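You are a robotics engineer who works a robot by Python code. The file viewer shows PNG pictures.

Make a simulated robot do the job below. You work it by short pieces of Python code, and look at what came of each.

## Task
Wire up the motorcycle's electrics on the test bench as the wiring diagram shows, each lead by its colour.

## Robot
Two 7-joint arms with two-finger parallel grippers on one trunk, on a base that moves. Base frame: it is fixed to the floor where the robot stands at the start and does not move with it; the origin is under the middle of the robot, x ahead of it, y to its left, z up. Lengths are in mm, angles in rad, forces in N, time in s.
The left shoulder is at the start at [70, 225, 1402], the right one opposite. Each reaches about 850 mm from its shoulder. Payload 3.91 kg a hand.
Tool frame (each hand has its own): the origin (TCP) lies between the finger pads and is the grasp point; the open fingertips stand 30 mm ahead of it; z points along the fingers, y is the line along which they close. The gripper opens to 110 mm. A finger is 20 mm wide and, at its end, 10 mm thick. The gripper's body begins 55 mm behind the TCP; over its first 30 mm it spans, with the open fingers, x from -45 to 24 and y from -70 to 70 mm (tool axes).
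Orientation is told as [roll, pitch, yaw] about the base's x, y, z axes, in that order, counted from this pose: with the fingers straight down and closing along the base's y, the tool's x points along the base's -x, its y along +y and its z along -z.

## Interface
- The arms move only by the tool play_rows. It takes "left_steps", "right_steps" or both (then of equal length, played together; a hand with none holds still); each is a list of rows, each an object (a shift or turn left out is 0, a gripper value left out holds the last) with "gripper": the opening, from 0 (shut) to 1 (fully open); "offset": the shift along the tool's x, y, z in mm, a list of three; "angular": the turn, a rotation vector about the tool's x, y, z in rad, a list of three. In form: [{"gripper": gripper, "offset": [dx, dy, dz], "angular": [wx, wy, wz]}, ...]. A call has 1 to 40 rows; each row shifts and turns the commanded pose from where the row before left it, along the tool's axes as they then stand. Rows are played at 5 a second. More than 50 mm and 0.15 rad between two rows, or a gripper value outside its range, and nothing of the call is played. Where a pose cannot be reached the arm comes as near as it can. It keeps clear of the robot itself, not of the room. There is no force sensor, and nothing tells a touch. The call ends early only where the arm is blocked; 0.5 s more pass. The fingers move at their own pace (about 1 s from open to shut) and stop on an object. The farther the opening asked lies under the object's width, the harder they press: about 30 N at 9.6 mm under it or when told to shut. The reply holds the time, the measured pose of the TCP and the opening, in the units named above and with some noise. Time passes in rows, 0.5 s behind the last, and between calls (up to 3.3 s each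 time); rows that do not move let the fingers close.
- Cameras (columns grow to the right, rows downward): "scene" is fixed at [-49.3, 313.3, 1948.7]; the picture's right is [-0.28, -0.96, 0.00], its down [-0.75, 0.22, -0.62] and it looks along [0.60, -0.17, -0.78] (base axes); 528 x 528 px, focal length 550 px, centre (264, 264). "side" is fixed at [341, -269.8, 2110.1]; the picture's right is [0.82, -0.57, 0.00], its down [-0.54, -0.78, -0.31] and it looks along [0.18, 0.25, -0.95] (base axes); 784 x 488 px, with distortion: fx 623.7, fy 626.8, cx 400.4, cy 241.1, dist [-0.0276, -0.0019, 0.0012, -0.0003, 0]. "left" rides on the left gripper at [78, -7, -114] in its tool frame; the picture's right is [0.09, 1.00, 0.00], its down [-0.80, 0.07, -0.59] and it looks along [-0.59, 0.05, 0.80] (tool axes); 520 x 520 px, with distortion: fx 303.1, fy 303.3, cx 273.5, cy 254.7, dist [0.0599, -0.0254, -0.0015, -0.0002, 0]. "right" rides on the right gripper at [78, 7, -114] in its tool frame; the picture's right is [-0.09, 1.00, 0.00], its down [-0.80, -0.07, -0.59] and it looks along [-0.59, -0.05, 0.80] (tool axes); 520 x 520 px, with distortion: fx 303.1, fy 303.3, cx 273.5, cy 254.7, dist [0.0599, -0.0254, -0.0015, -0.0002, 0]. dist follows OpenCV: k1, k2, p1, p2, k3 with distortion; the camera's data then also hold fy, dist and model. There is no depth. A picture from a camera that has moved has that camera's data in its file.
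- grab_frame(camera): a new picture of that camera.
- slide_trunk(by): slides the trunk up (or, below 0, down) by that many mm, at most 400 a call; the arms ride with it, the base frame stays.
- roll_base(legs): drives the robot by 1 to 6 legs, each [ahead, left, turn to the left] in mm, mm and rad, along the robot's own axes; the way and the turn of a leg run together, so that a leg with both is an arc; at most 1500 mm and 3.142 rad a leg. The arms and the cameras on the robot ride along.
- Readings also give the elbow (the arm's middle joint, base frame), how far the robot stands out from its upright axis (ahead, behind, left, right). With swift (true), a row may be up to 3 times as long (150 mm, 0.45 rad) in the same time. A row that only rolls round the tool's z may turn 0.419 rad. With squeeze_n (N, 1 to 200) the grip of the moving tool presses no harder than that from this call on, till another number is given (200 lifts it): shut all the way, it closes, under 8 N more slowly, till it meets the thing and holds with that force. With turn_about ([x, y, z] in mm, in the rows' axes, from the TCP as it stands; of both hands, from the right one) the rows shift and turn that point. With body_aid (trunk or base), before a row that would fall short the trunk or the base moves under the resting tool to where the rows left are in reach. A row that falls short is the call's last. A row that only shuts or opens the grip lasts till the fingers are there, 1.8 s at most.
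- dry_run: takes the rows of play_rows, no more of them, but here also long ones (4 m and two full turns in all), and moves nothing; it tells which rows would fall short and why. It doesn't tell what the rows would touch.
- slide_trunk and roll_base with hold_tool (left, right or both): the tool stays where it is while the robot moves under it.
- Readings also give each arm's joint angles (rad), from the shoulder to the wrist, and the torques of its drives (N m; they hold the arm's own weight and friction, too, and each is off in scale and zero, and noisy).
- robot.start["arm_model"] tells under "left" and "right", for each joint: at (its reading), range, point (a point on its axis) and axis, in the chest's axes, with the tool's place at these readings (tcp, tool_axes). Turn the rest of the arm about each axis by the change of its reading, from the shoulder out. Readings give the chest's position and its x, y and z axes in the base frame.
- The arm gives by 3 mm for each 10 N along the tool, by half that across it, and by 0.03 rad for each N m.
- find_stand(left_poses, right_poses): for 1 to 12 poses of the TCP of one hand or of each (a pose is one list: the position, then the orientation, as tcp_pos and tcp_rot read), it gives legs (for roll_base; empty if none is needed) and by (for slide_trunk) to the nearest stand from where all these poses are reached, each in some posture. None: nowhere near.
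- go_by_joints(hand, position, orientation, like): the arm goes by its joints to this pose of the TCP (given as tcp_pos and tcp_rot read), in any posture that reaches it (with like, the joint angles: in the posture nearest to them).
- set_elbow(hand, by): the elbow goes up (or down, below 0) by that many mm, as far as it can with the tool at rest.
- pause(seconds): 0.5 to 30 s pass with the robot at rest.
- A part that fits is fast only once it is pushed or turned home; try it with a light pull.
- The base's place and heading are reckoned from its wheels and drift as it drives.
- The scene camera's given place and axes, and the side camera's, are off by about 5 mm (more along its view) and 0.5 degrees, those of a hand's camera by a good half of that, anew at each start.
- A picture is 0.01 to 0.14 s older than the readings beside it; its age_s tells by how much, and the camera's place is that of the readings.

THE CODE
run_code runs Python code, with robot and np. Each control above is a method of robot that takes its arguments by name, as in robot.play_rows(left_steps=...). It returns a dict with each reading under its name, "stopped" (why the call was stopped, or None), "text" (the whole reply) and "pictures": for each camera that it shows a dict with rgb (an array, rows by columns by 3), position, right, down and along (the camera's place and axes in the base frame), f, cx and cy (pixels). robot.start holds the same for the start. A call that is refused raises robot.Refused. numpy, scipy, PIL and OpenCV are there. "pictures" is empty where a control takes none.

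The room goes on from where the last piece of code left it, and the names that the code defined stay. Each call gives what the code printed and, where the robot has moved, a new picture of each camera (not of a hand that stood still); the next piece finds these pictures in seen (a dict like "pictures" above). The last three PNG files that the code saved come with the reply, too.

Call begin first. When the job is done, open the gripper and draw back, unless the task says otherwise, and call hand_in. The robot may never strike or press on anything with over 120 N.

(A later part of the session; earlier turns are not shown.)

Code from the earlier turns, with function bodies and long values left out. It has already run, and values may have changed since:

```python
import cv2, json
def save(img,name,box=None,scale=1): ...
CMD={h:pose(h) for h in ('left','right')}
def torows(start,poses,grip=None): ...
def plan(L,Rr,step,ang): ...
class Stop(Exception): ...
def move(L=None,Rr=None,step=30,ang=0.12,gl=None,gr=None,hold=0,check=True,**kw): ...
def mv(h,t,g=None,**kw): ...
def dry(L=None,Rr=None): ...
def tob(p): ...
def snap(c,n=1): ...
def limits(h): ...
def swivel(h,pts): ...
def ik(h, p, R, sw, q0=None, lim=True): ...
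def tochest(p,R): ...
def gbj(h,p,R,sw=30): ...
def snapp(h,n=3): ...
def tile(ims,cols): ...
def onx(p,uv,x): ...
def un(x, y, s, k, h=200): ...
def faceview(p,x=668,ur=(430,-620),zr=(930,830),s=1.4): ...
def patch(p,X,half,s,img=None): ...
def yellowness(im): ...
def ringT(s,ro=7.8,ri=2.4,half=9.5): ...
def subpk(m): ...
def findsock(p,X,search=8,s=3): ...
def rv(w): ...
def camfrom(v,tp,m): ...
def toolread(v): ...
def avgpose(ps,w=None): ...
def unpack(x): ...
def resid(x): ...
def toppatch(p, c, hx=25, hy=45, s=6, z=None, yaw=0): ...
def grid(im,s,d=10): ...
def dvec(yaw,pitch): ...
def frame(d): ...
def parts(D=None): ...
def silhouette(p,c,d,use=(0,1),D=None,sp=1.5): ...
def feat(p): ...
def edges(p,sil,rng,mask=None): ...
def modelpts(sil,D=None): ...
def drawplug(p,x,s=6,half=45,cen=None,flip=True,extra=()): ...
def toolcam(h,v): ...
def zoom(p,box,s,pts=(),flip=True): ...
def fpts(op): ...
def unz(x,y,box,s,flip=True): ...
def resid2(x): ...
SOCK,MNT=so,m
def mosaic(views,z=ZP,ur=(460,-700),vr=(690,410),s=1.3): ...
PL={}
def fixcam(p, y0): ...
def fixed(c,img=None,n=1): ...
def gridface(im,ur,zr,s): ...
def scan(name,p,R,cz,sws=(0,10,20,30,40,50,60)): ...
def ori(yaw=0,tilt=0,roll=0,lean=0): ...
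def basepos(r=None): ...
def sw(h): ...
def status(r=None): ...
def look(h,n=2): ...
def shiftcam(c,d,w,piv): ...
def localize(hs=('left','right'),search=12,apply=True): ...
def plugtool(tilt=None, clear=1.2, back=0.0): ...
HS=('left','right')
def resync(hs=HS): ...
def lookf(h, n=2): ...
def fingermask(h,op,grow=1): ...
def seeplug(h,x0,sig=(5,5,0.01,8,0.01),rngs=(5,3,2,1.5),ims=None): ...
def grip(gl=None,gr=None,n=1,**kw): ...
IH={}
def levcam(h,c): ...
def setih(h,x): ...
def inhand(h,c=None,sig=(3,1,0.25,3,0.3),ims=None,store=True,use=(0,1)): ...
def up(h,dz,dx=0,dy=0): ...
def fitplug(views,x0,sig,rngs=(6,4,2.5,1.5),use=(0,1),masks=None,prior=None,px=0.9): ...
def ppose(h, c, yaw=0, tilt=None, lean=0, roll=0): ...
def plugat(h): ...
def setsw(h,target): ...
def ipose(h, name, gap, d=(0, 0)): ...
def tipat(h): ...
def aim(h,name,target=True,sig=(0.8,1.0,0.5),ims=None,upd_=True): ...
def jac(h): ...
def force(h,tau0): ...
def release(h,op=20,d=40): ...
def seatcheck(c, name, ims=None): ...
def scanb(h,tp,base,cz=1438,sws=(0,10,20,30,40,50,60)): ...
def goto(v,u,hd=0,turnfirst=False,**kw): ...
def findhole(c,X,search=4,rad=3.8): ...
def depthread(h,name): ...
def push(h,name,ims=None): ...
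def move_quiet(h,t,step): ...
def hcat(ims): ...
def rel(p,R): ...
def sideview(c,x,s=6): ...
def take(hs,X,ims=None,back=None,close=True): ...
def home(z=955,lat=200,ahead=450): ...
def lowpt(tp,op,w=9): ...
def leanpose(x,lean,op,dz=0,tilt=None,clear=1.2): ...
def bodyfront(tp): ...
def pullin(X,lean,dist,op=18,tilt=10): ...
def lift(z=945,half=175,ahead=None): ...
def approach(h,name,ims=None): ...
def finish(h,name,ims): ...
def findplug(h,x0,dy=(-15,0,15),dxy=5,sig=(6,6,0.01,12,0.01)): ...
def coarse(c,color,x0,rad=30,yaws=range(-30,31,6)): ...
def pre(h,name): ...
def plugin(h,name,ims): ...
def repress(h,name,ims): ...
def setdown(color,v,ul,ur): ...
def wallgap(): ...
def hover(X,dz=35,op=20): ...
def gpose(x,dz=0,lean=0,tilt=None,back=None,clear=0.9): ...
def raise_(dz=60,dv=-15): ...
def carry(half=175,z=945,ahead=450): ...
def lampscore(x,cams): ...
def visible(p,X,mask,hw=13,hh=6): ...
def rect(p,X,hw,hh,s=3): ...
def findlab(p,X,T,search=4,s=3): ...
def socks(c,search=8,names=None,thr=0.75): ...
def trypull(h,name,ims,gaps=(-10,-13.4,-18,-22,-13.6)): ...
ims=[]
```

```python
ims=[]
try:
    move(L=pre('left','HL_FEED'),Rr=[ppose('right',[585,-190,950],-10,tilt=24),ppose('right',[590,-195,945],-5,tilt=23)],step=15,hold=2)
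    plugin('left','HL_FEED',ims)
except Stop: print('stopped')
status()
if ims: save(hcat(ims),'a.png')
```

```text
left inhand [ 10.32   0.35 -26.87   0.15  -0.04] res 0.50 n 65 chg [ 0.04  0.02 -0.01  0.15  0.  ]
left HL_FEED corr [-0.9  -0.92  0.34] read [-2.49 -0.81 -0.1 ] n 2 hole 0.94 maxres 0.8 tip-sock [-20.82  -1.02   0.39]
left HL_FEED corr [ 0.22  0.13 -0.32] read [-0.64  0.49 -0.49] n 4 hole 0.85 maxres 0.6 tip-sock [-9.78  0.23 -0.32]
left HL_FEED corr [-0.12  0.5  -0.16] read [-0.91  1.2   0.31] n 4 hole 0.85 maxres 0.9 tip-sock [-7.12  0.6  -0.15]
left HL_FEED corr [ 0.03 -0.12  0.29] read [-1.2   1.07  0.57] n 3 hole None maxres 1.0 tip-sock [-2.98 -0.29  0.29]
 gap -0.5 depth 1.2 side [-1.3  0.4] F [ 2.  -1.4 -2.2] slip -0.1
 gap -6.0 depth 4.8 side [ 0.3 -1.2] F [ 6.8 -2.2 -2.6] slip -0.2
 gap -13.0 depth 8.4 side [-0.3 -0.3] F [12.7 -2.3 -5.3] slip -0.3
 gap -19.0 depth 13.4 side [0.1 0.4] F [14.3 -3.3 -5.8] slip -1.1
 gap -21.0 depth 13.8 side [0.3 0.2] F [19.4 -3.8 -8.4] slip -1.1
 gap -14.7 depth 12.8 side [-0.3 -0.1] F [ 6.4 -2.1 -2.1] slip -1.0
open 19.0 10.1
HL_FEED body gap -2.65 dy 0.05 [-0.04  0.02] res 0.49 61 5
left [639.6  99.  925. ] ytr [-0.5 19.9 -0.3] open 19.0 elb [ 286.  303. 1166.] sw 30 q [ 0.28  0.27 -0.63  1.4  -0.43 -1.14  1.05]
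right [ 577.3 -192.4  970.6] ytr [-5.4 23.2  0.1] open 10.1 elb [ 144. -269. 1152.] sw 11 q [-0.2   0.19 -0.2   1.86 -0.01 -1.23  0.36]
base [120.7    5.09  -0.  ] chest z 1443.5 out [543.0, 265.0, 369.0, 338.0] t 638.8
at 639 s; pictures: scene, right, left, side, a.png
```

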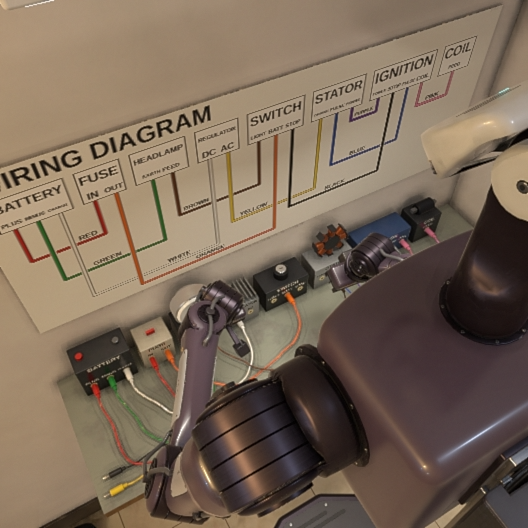

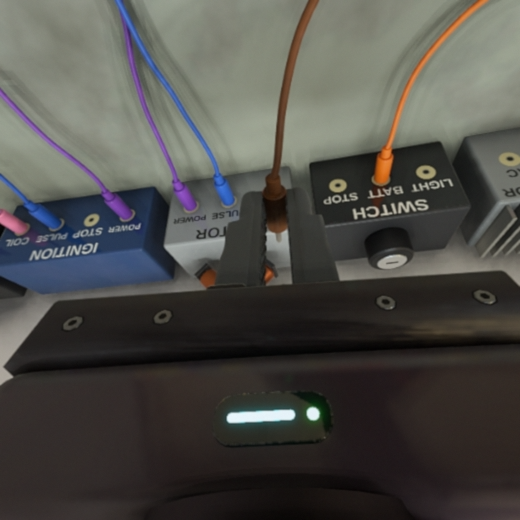

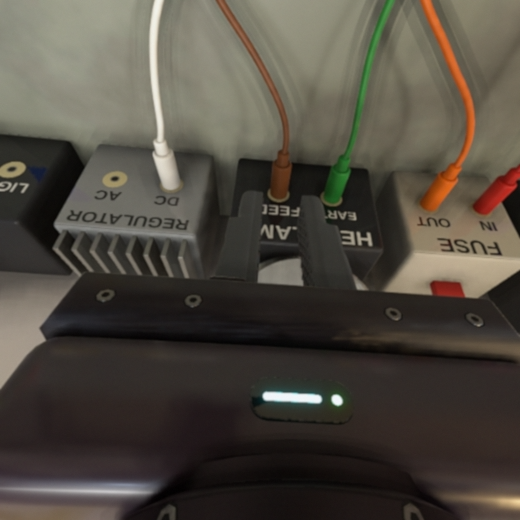

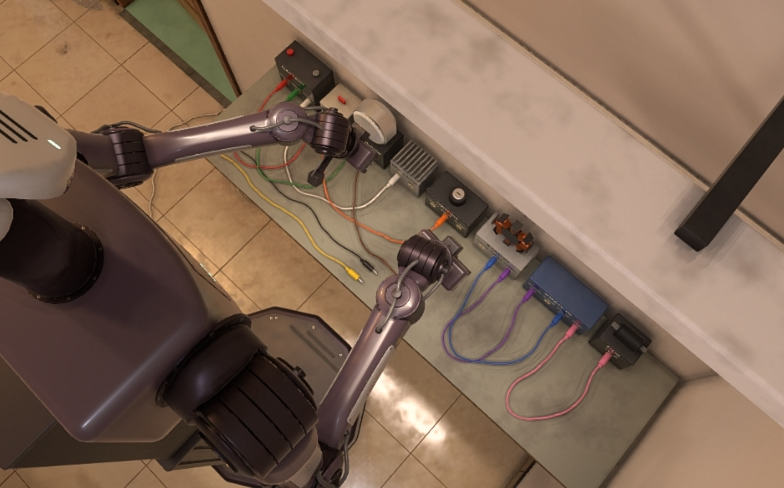

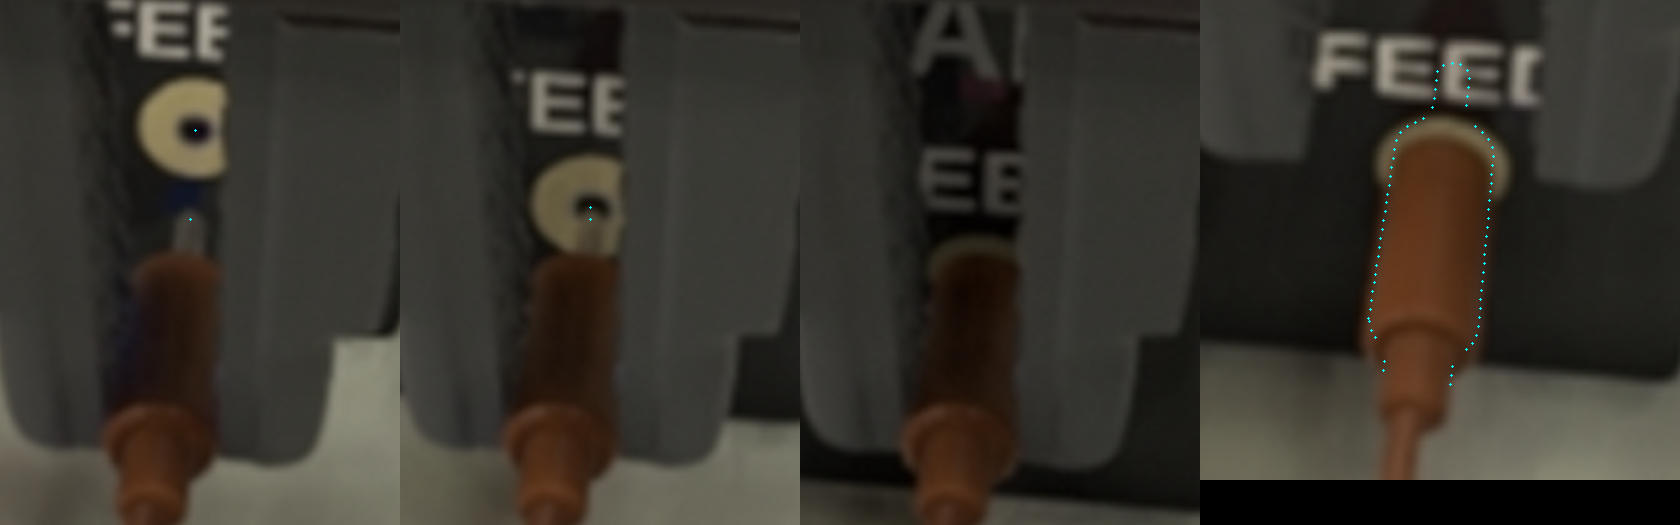

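```python
ims=[]
try:
    move(L=[([590,125,960],ori(0,22)),([550,215,965],ori(5,26))],step=25)
    yB=SOCK['SW_LIGHT'][1]
    mv('right',[ppose('right',[597,yB,950],0,tilt=24),ppose('right',[619,yB,890],0,tilt=21),ipose('right','SW_LIGHT',20)],step=18,hold=2)
    plugin('right','SW_LIGHT',ims)
except Stop: print('stopped')
status()
if ims: save(hcat(ims),'a.png')
```

```text
right inhand [ 10.65  -0.08 -26.57  -0.14   0.01] res 0.45 n 72 chg [ 0.12  0.07 -0.01 -0.14  0.01]
right SW_LIGHT corr [-1.03  1.58  0.18] read [-0.69  1.28 -0.16] n 4 hole 0.99 maxres 1.1 tip-sock [-20.88   2.1    0.22]
right SW_LIGHT corr [-0.03 -0.51 -0.62] read [ 0.36 -0.56 -0.27] n 6 hole 0.99 maxres 1.4 tip-sock [-10.01  -0.67  -0.58]
right SW_LIGHT corr [ 0.49 -0.4   0.39] read [ 0.39 -0.53  0.5 ] n 6 hole 0.97 maxres 1.0 tip-sock [-6.46 -0.56  0.45]
right SW_LIGHT corr [0.14 0.39 0.06] read [-0.2  -0.51  0.42] n 5 hole None maxres 0.8 tip-sock [-2.97  0.43 -0.1 ]
 gap -0.5 depth -0.3 side [0.5 0.3] F [ 0.1  0.5 -0.1] slip -0.1
 gap -6.0 depth 4.0 side [-1.  -0.5] F [ 3.7  1.2 -0.2] slip -0.2
 gap -13.0 depth 7.6 side [ 0.  -0.2] F [13.1  2.9 -5.9] slip -0.2
 gap -19.0 depth 12.7 side [0.3 0. ] F [14.1  2.2 -5.3] slip -0.9
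 gap -21.0 depth 12.9 side [0.3 0. ] F [16.1  1.7 -5.7] slip -0.7
 gap -23.0 depth 12.7 side [-0.1 -0.7] F [21.1  2.  -8.2] slip -1.0
 gap -14.6 depth 12.6 side [ 0.4 -0.1] F [ 4.2  0.3 -1. ] slip -0.7
open 19.0 19.7
SW_LIGHT body gap -2.58 dy -0.10 [0.07 0.02] res 0.50 60 7
left [549.5 215.8 963.7] ytr [ 4.7 26.1 -0.4] open 19.0 elb [ 169.  408. 1199.] sw 43 q [-0.14  0.64 -0.44  1.92 -0.41 -1.08  1.18]
right [638.  -73.8 925.1] ytr [ 0.3 20.  -0.2] open 19.7 elb [ 250. -232. 1149.] sw 10 q [ 0.14  0.08 -0.5   1.41  0.08 -1.19  0.42]
base [120.7    5.09  -0.  ] chest z 1442.9 out [542.0, 265.0, 479.0, 308.0] t 657.9
at 658 s; pictures: scene, right, left, side, a.png
```

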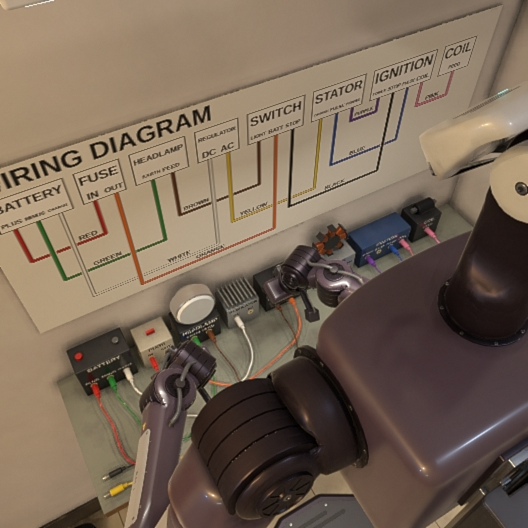

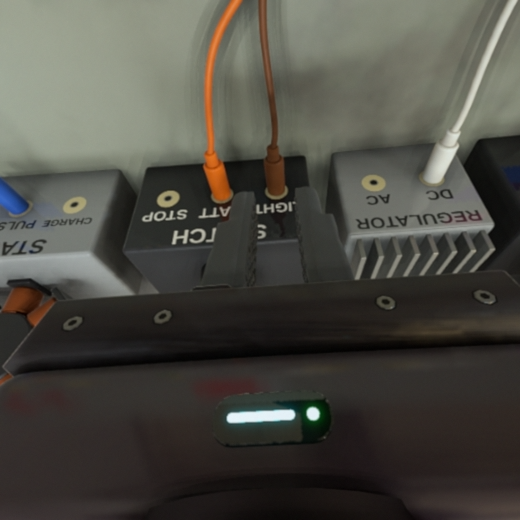

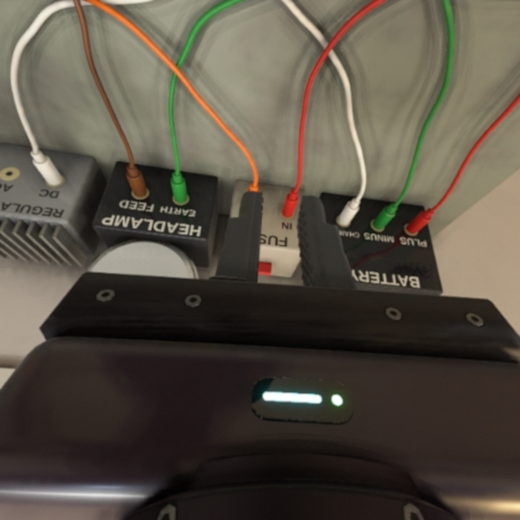

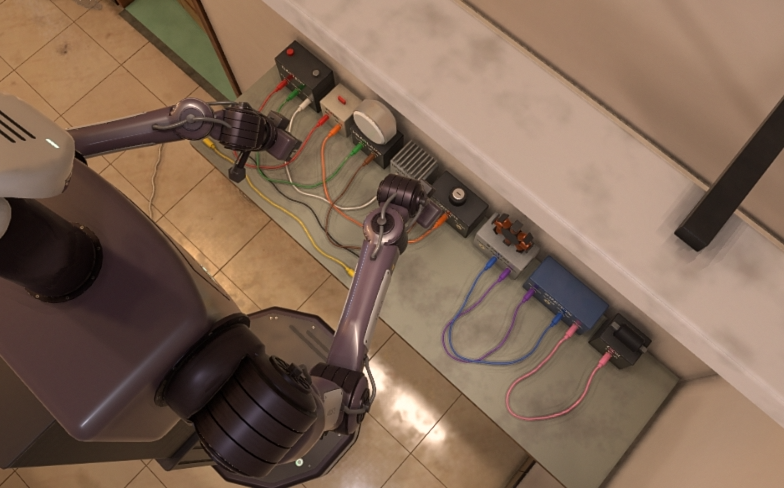

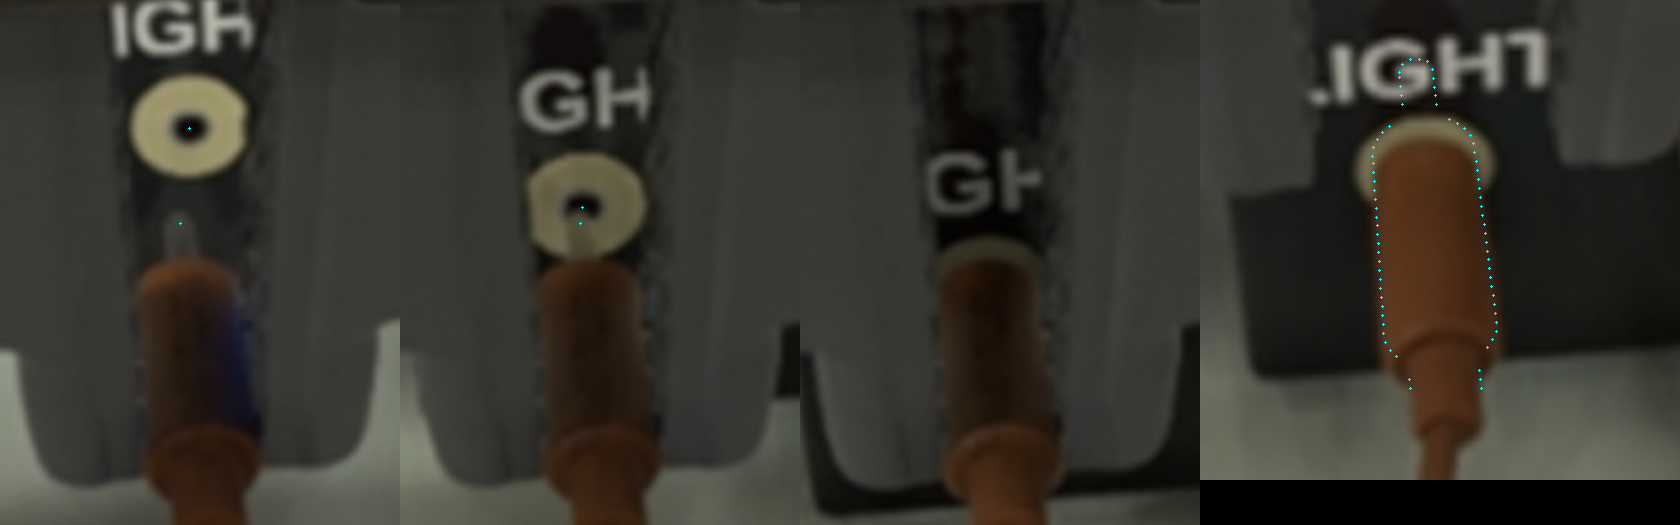

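```python
ims=[]
try:
    c=look('right',3);seatcheck(c,'SW_BATT',ims)
    trypull('right','SW_LIGHT',ims)
except Stop: print('stopped')
status()
if ims: save(hcat(ims),'a.png')
```

```text
SW_BATT body gap 0.46 dy 0.09 [-0.24 -0.02] res 0.38 65 7
right SW_LIGHT corr [-1.05  0.4   0.55] read [-2.43 -0.09  0.92] n 7 hole None maxres 1.1 tip-sock [ 2.8   0.51 26.91]
right SW_LIGHT corr [-0.75 -1.03 -0.85] read [-0.83 -1.76 -1.23] n 5 hole None maxres 1.7 tip-sock [12.67 -1.26 -0.8 ]
open 19.0 10.7
 gap -10 read [13.1  0.3 -0.7] F [-5.1  0.5  1.2] face shift [(0.07, 0.15), (-0.01, -0.06)]
 gap -13.4 read [13.3  0.1 -0.1] F [-1.6  1.5  1.3] face shift [(0.11, 0.02), (0.1, -0.01)]
 gap -18 read [13.4  0.8 -1.1] F [ 8.5  2.8 -2.1] face shift [(-0.09, -0.41), (0.22, -0.06)]
 gap -22 read [13.7  0.4 -0.6] F [17.   3.5 -5.7] face shift [(-0.1, -0.87), (0.3, -0.05)]
 gap -13.6 read [13.5  0.2 -1.1] F [-0.5  0.9  3.5] face shift [(-0.09, -0.37), (0.22, -0.17)]
open 19.0 19.6
SW_LIGHT body gap -2.54 dy 0.09 [-0.57  0.02] res 0.52 58 7
left [548.1 215.3 963.7] ytr [ 4.9 26.  -0.4] open 19.0 elb [ 172.  407. 1198.] sw 43 q [-0.14  0.64 -0.44  1.92 -0.41 -1.08  1.18]
right [637.1 -74.2 924.1] ytr [-0.3 20.1  0.5] open 19.6 elb [ 245. -231. 1150.] sw 9 q [ 0.14  0.07 -0.49  1.42  0.08 -1.19  0.42]
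base [120.7    5.09  -0.  ] chest z 1442.7 out [541.0, 265.0, 479.0, 305.0] t 670.7
at 671 s; pictures: scene, side
```

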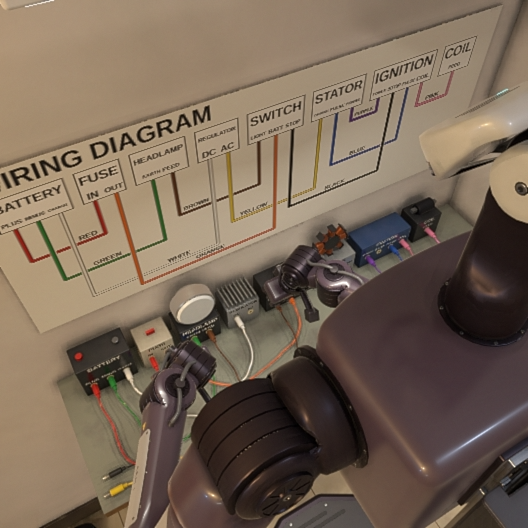

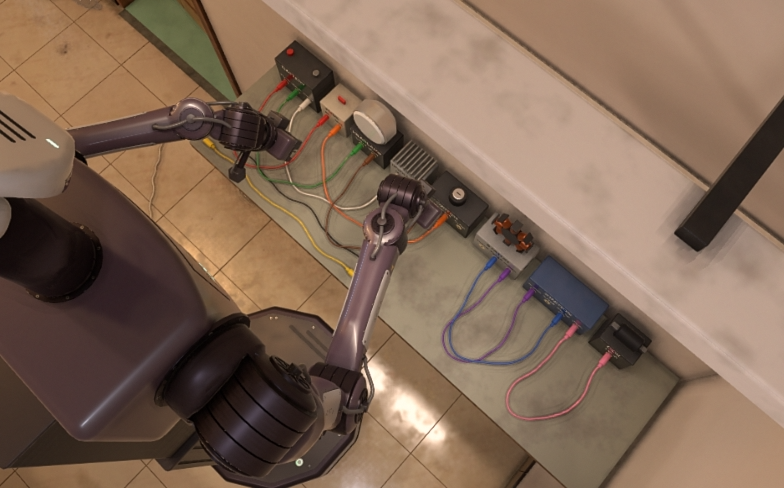

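```python
try:
    move(L=[([550,210,962],ori(8,25)),rel([450,200,955],ori(15,25))],Rr=[([590,-80,958],ori(0,23)),rel([450,-200,955],ori(-15,25))],step=25)
    setsw('right',24);setsw('left',28)
    goto(25,172,0)
    localize(search=16);localize(search=5)
except Stop: print('stopped')
status()
save(mosaic([fixed('side')]),'a.png')
print(PL['black',0],PL['black',1])
```

```text
setsw right dz 7.4 [-0.16  0.38 -0.37  1.83  0.   -1.21  0.76] 0.0 0.69
 now 21 [478.0, 265.0, 452.0, 391.0]
setsw left dz -15.0 [-0.12  0.43 -0.44  1.82 -0.05 -1.21  0.87] 0.0 0.69
 now 30 [477.0, 265.0, 426.0, 390.0]
loc [-0.28 -4.04  0.77] n [4, 3] hand z [0.5 0.8] max res 1.3
loc [-0.01 -0.02  0.07] n [4, 3] hand z [0.51 0.8 ] max res 1.3
left [472.4 370.2 953.7] ytr [15.1 24.8 -0.4] open 19.0 elb [  77.  525. 1171.] sw 30 q [-0.1   0.46 -0.44  1.81 -0.13 -1.2   0.97]
right [473.3 -30.2 955.8] ytr [-15.2  24.8   0.1] open 19.6 elb [  62. -148. 1162.] sw 21 q [-0.17  0.34 -0.36  1.82  0.08 -1.2   0.65]
base [ 21.79 169.49   0.  ] chest z 1443.3 out [477.0, 265.0, 427.0, 389.0] t 676.3
[486.26 403.27 825.45  89.35  -0.  ] [488.3  -58.87 825.45 -89.83  -0.  ]
at 676 s; pictures: scene, right, left, side, a.png
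```

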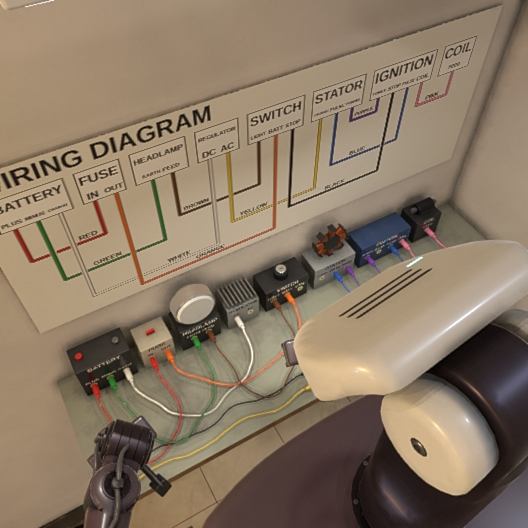

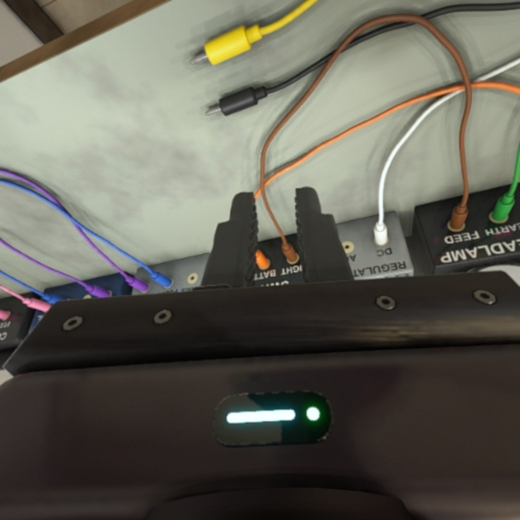

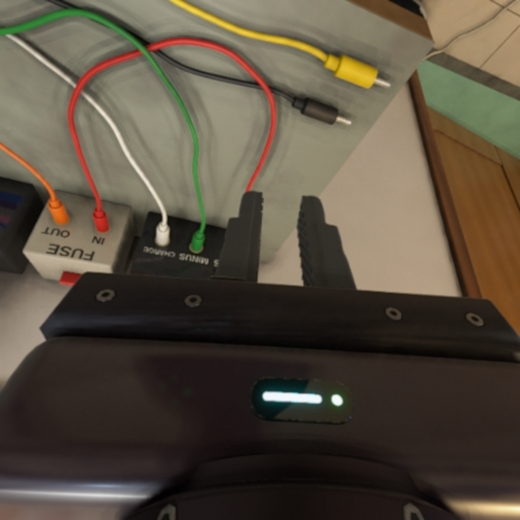

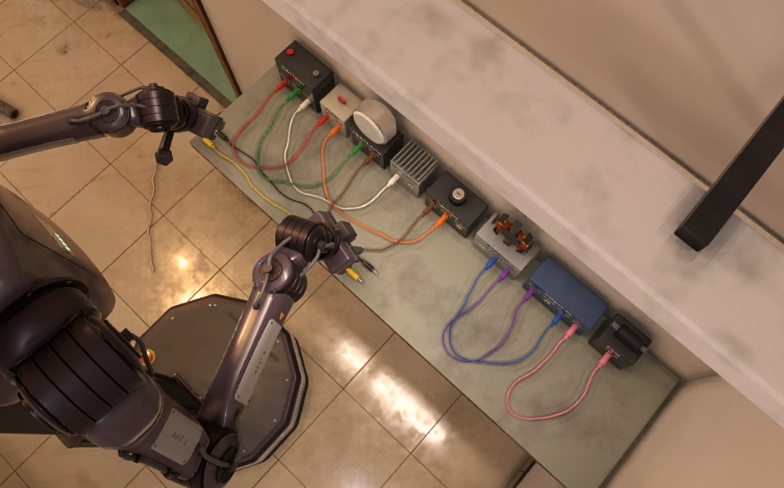

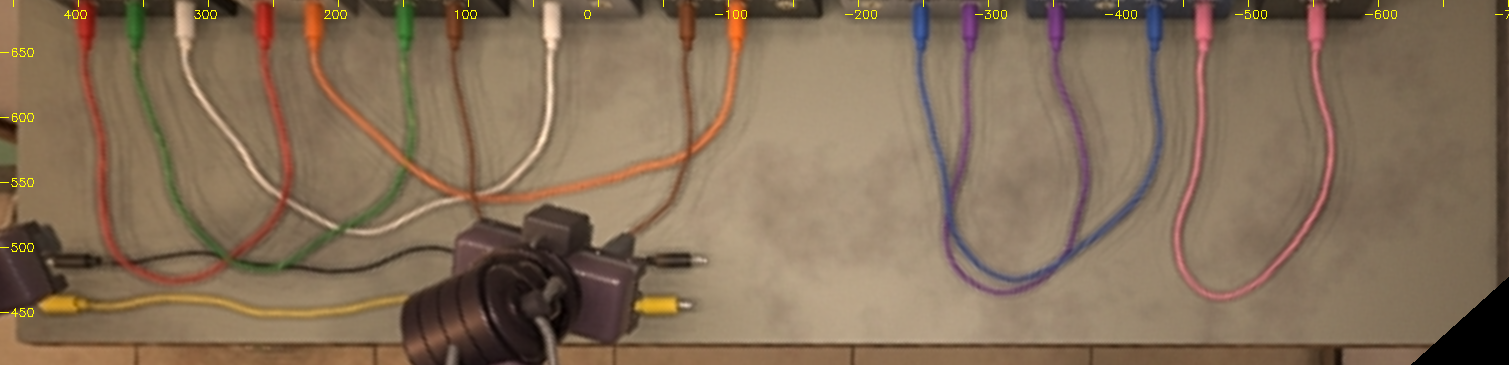

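```python
ims=[]
try:
    X=[PL['black',0].copy(),PL['black',1].copy()]
    hover(X,30,18)
    Xs={h:seeplug(h,X[k],rngs=(7,5,3,2,1.5),ims=ims) for k,h in enumerate(HS)}
except Stop: print('stopped')
status()
if ims: save(hcat(ims),'a.png')
```

```text
left plug [489.09 402.85 825.45  89.58  -0.  ] res 0.13 n 68 moved [ 2.83 -0.42  0.23]
right plug [490.48 -58.22 825.45 -89.12  -0.  ] res 0.10 n 75 moved [2.18 0.65 0.71]
left [482.5 391.1 882.1] ytr [89.3 20.  -7.9] open 18.1 elb [ 141.  443. 1154.] sw 18 q [ 0.12  0.19 -0.58  1.33  0.69 -1.34  1.47]
right [483.4 -49.  881.7] ytr [-89.8  19.6   7.8] open 18.6 elb [ 143.  -66. 1148.] sw 8 q [ 0.11  0.08 -0.48  1.28  0.93 -1.26  1.17]
base [ 21.85 169.37   0.  ] chest z 1443.6 out [512.0, 265.0, 346.0, 309.0] t 680.1
at 680 s; pictures: scene, right, left, side, a.png
```

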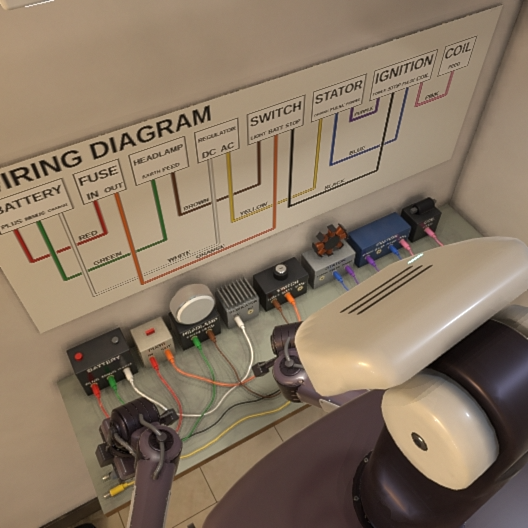

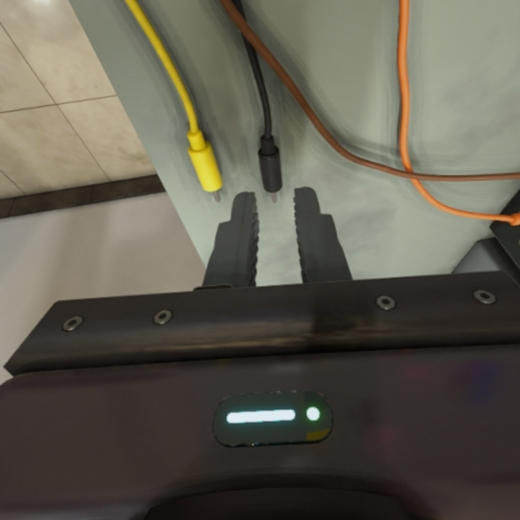

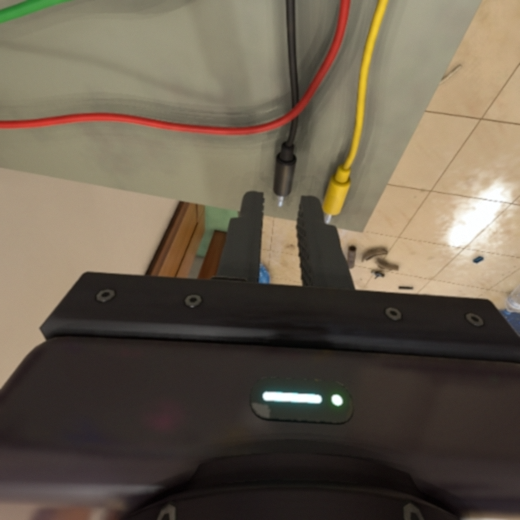

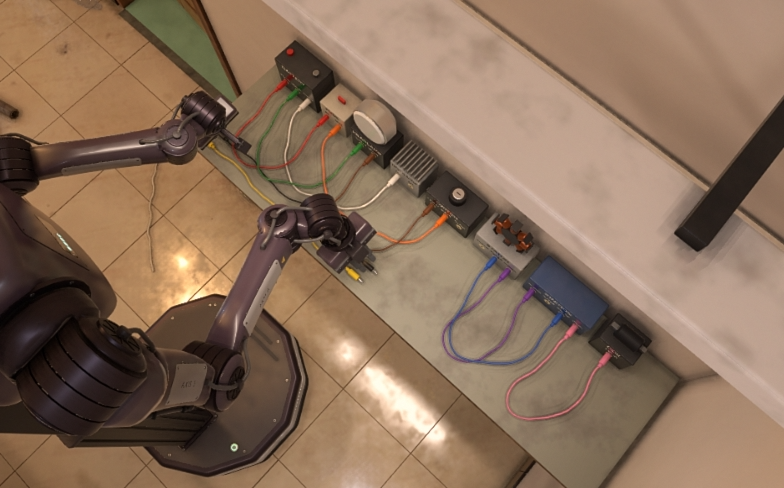

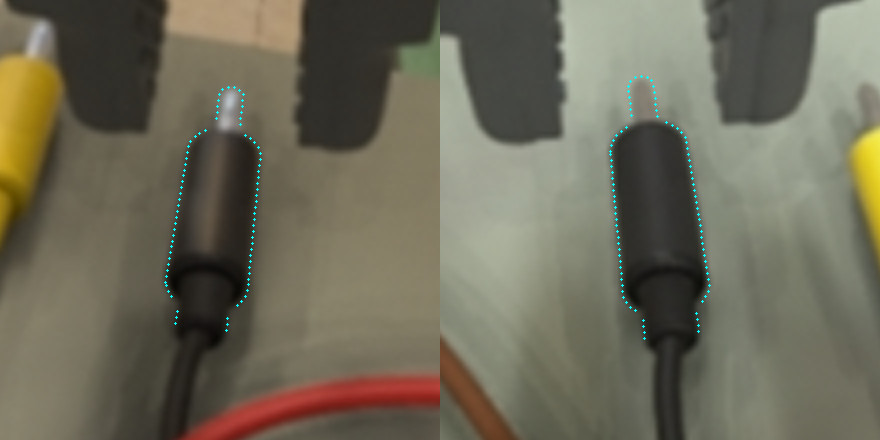

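```python
ims=[]
try:
    Xt=take(HS,Xs,ims,close=False)
    IH0={h:IH[h].copy() for h in HS}
    grip(0,0,n=2)
    for h in HS:
        IH[h][1]=0;IH[h][3]=0;IH0[h]=IH[h].copy();inhand(h,sig=(1.5,0.5,0.25,1,0.3),ims=ims)
except Stop: print('stopped')
status()
if ims: save(hcat(ims),'a.png')
```

```text
left plug [488.82 402.38 825.45  89.79  -0.  ] res 0.42 n 67 moved [-0.26 -0.47  0.21]
right plug [490.05 -57.05 825.45 -89.16  -0.  ] res 0.26 n 74 moved [-0.43  1.17 -0.05]
left plug [487.71 403.36 825.45  89.69  -0.  ] res 0.32 n 68 moved [-1.11  0.99 -0.1 ]
  corner above bench 1.0 IH [ 11.22   1.44 -26.63  -0.05  -0.  ]
right plug [489.29 -57.7  825.45 -89.2   -0.  ] res 0.32 n 72 moved [-0.76 -0.65 -0.04]
  corner above bench 0.9 IH [ 10.78  -0.9  -26.5   -0.04  -0.02]
open 10.1 10.3
left inhand [ 11.18   0.37 -26.67   0.62  -0.05] res 0.73 n 53 chg [-0.05  0.37 -0.05  0.62 -0.04]
right inhand [ 11.12  -0.4  -26.52  -1.07  -0.03] res 0.57 n 64 chg [ 0.34 -0.4  -0.02 -1.07 -0.02]
left [490.  391.2 852.3] ytr [89.6 19.9  0.1] open 10.1 elb [ 174.  417. 1154.] sw 13 q [ 0.21  0.1  -0.52  1.1   0.61 -1.36  1.45]
right [488.6 -47.4 851.6] ytr [-89.1  20.1  -0.2] open 10.3 elb [ 174.  -51. 1154.] sw 5 q [ 0.22  0.02 -0.45  1.04  0.84 -1.29  1.18]
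base [ 21.85 169.37   0.  ] chest z 1443.4 out [525.0, 265.0, 318.0, 290.0] t 683.4
at 683 s; pictures: scene, right, left, side, a.png
```

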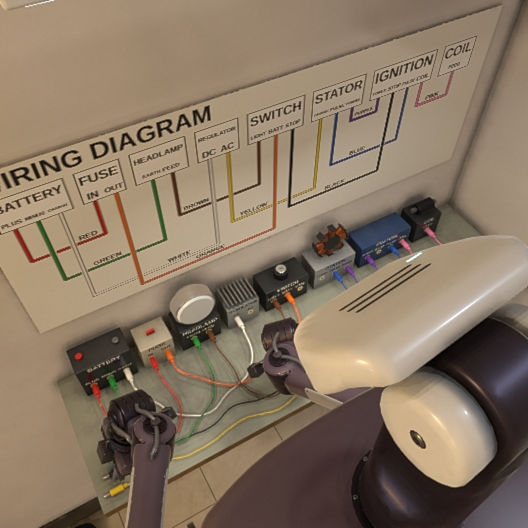

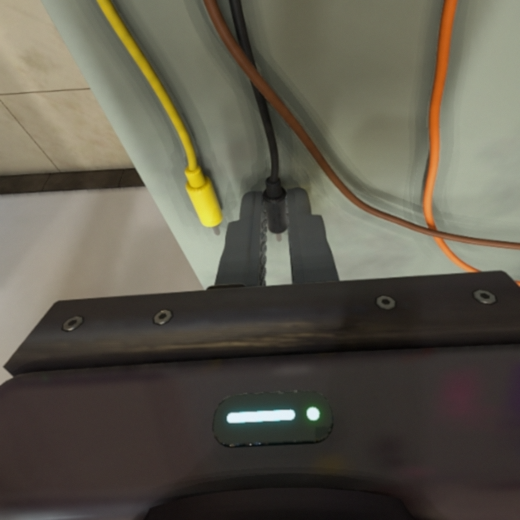

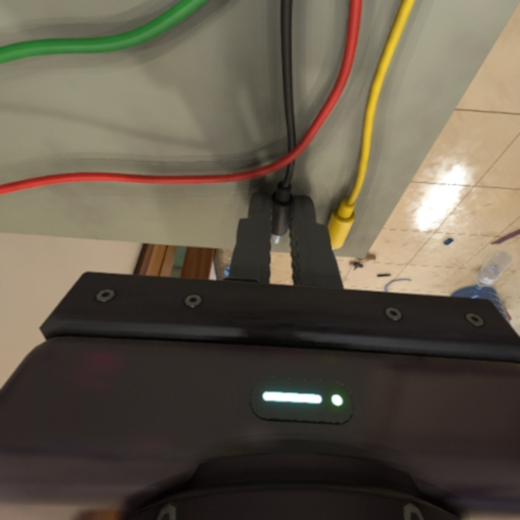

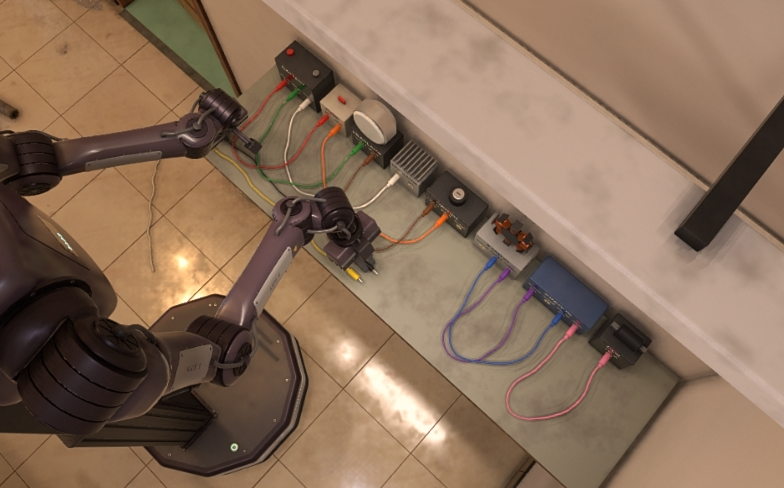

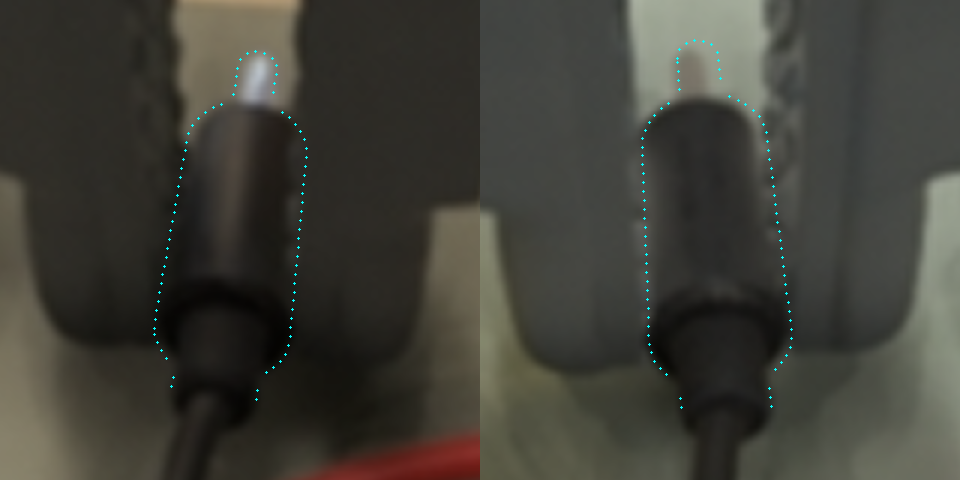

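```python
try:
    raise_(42,-15)
    b=basepos();goto(b[0]-80,b[1],0)
except Stop: print('stopped')
status();print(plugat('left'),plugat('right'))
save(mosaic([fixed('side')]),'a.png')
```

```text
left [384.7 387.7 893.4] ytr [ 85.7  20.8 -12.2] open 0.0 elb [  38.  467. 1151.] sw 22 q [ 0.04  0.27 -0.65  1.46  0.7  -1.3   1.5 ]
right [387.6 -41.7 893.3] ytr [-85.8  20.9  12.1] open 10.2 elb [  36.  -83. 1148.] sw 11 q [ 0.02  0.14 -0.55  1.42  0.95 -1.22  1.18]
base [-59.91 169.11   0.01] chest z 1444.2 out [488.0, 265.0, 371.0, 328.0] t 687.4
[390.43 399.48 867.61] [393.87 -53.46 867.26]
at 688 s; pictures: scene, right, left, side, a.png
```

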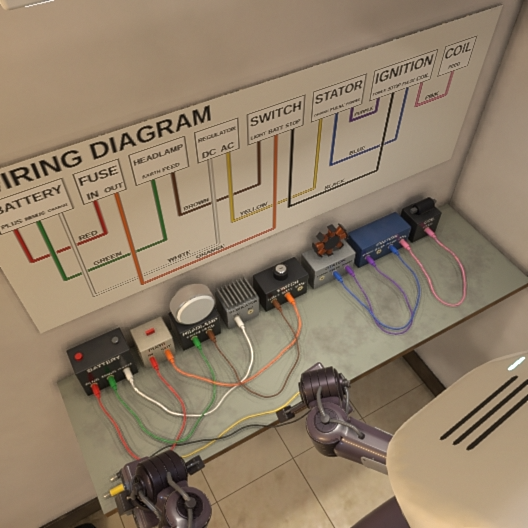

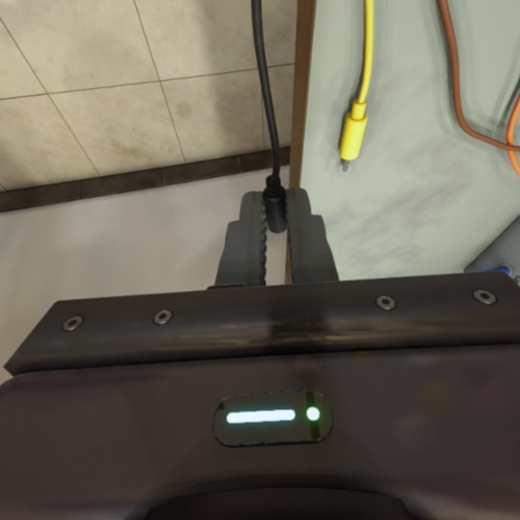

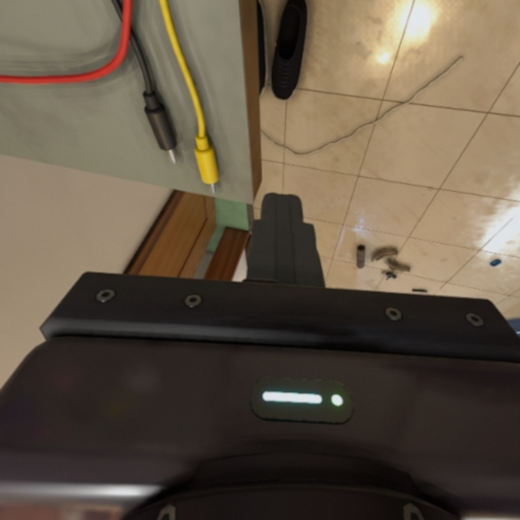

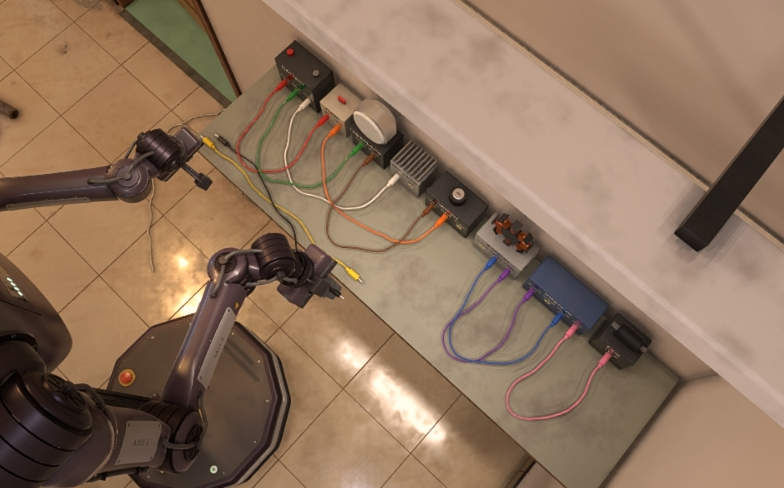

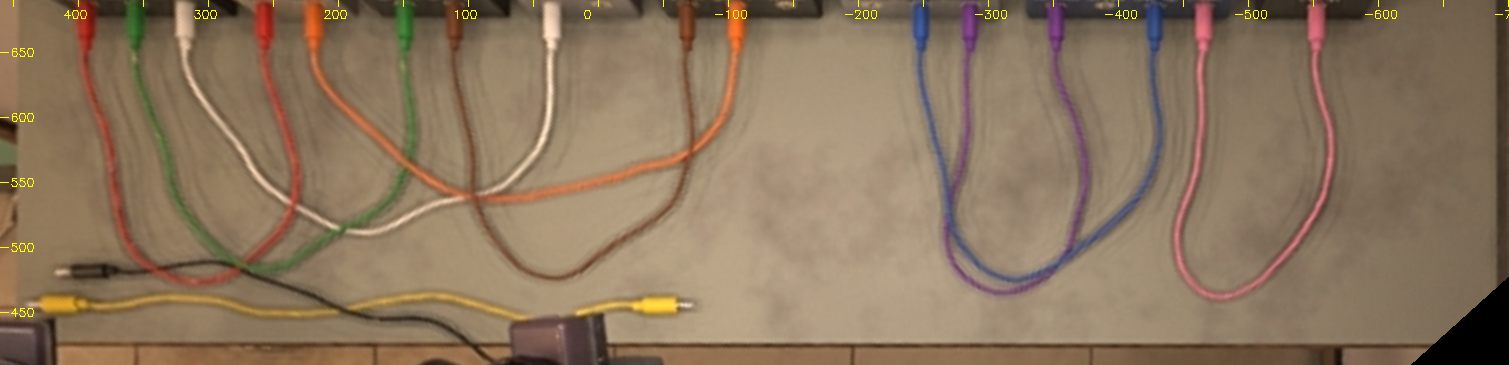

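```python
c=fixed('side');img=c['rgb']
save(cv2.resize(img[110:230,190:340],None,fx=7,fy=7,interpolation=cv2.INTER_CUBIC),'a.png')
ims=[];inhand('right',sig=(1.5,0.5,0.25,1,0.3),ims=ims,store=False);save(hcat(ims),'b.png')
```

```text
right inhand [ 10.99   0.04 -26.63  -0.39  -0.09] res 0.59 n 69 chg [-0.13  0.44 -0.11  0.67 -0.06]
at 688 s; pictures: a.png, b.png
```

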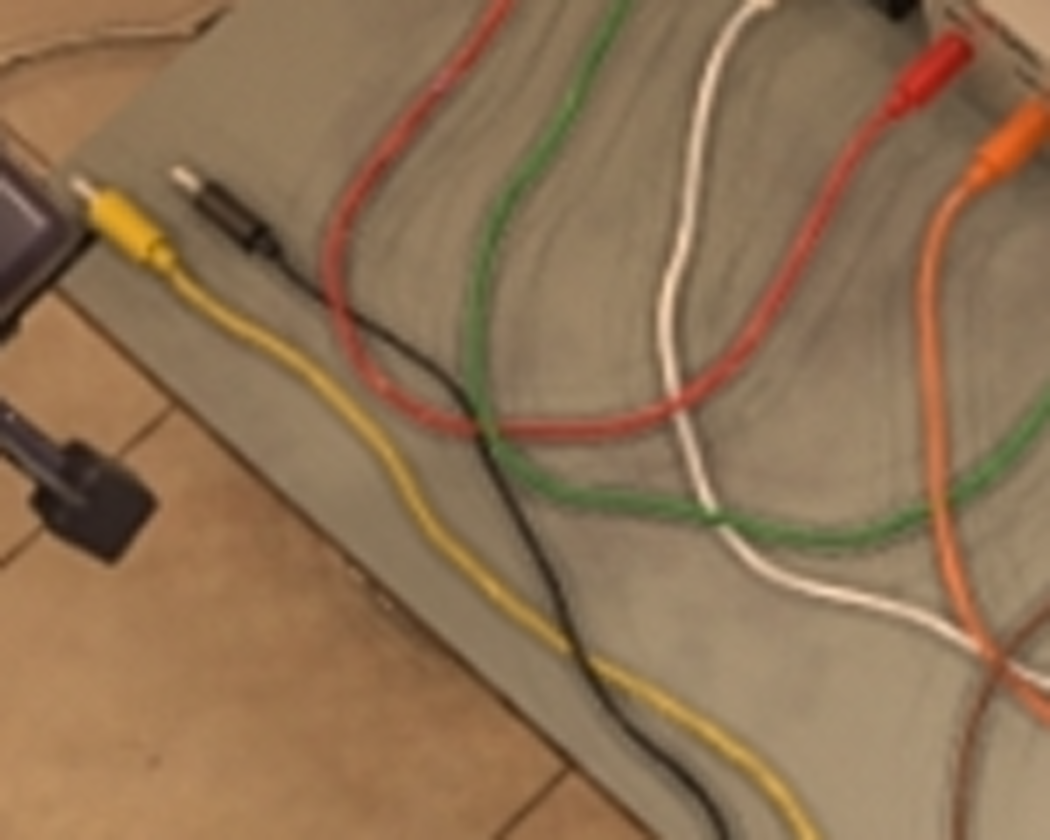

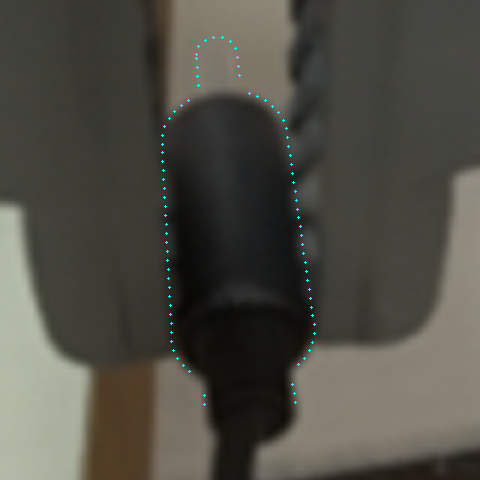

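```python
try:
    p,R=CMD['left'];mv('left',(p+[0,0,25],R),step=15)
    grip(17,None,n=1)
    goto(22,169,0)
    mv('left',(np.array([482,345,905.]),ori(86,20,0,10)),step=15,hold=2)
    c=look('left',4)
    save(cv2.resize(c['rgb'][0:260,130:420],None,fx=4,fy=4,interpolation=cv2.INTER_CUBIC)[::-1,::-1].copy(),'a.png')
except Stop: print('stopped')
status();print(plugat('right'))
```

```text
open 16.8 10.2
left [482.4 345.1 905.3] ytr [ 86.   20.8 -10.1] open 16.8 elb [ 153.  451. 1154.] sw 23 q [ 0.16  0.24 -0.78  1.41  0.78 -1.41  1.52]
right [469.9 -45.4 893.6] ytr [-86.   20.8  12.1] open 10.2 elb [ 119.  -87. 1146.] sw 11 q [ 0.02  0.14 -0.56  1.42  0.95 -1.22  1.18]
base [ 21.5  167.22  -0.  ] chest z 1444.1 out [503.0, 265.0, 360.0, 329.0] t 692.3
[476.81 -56.47 867.73]
at 692 s; pictures: scene, right, left, side, a.png
```

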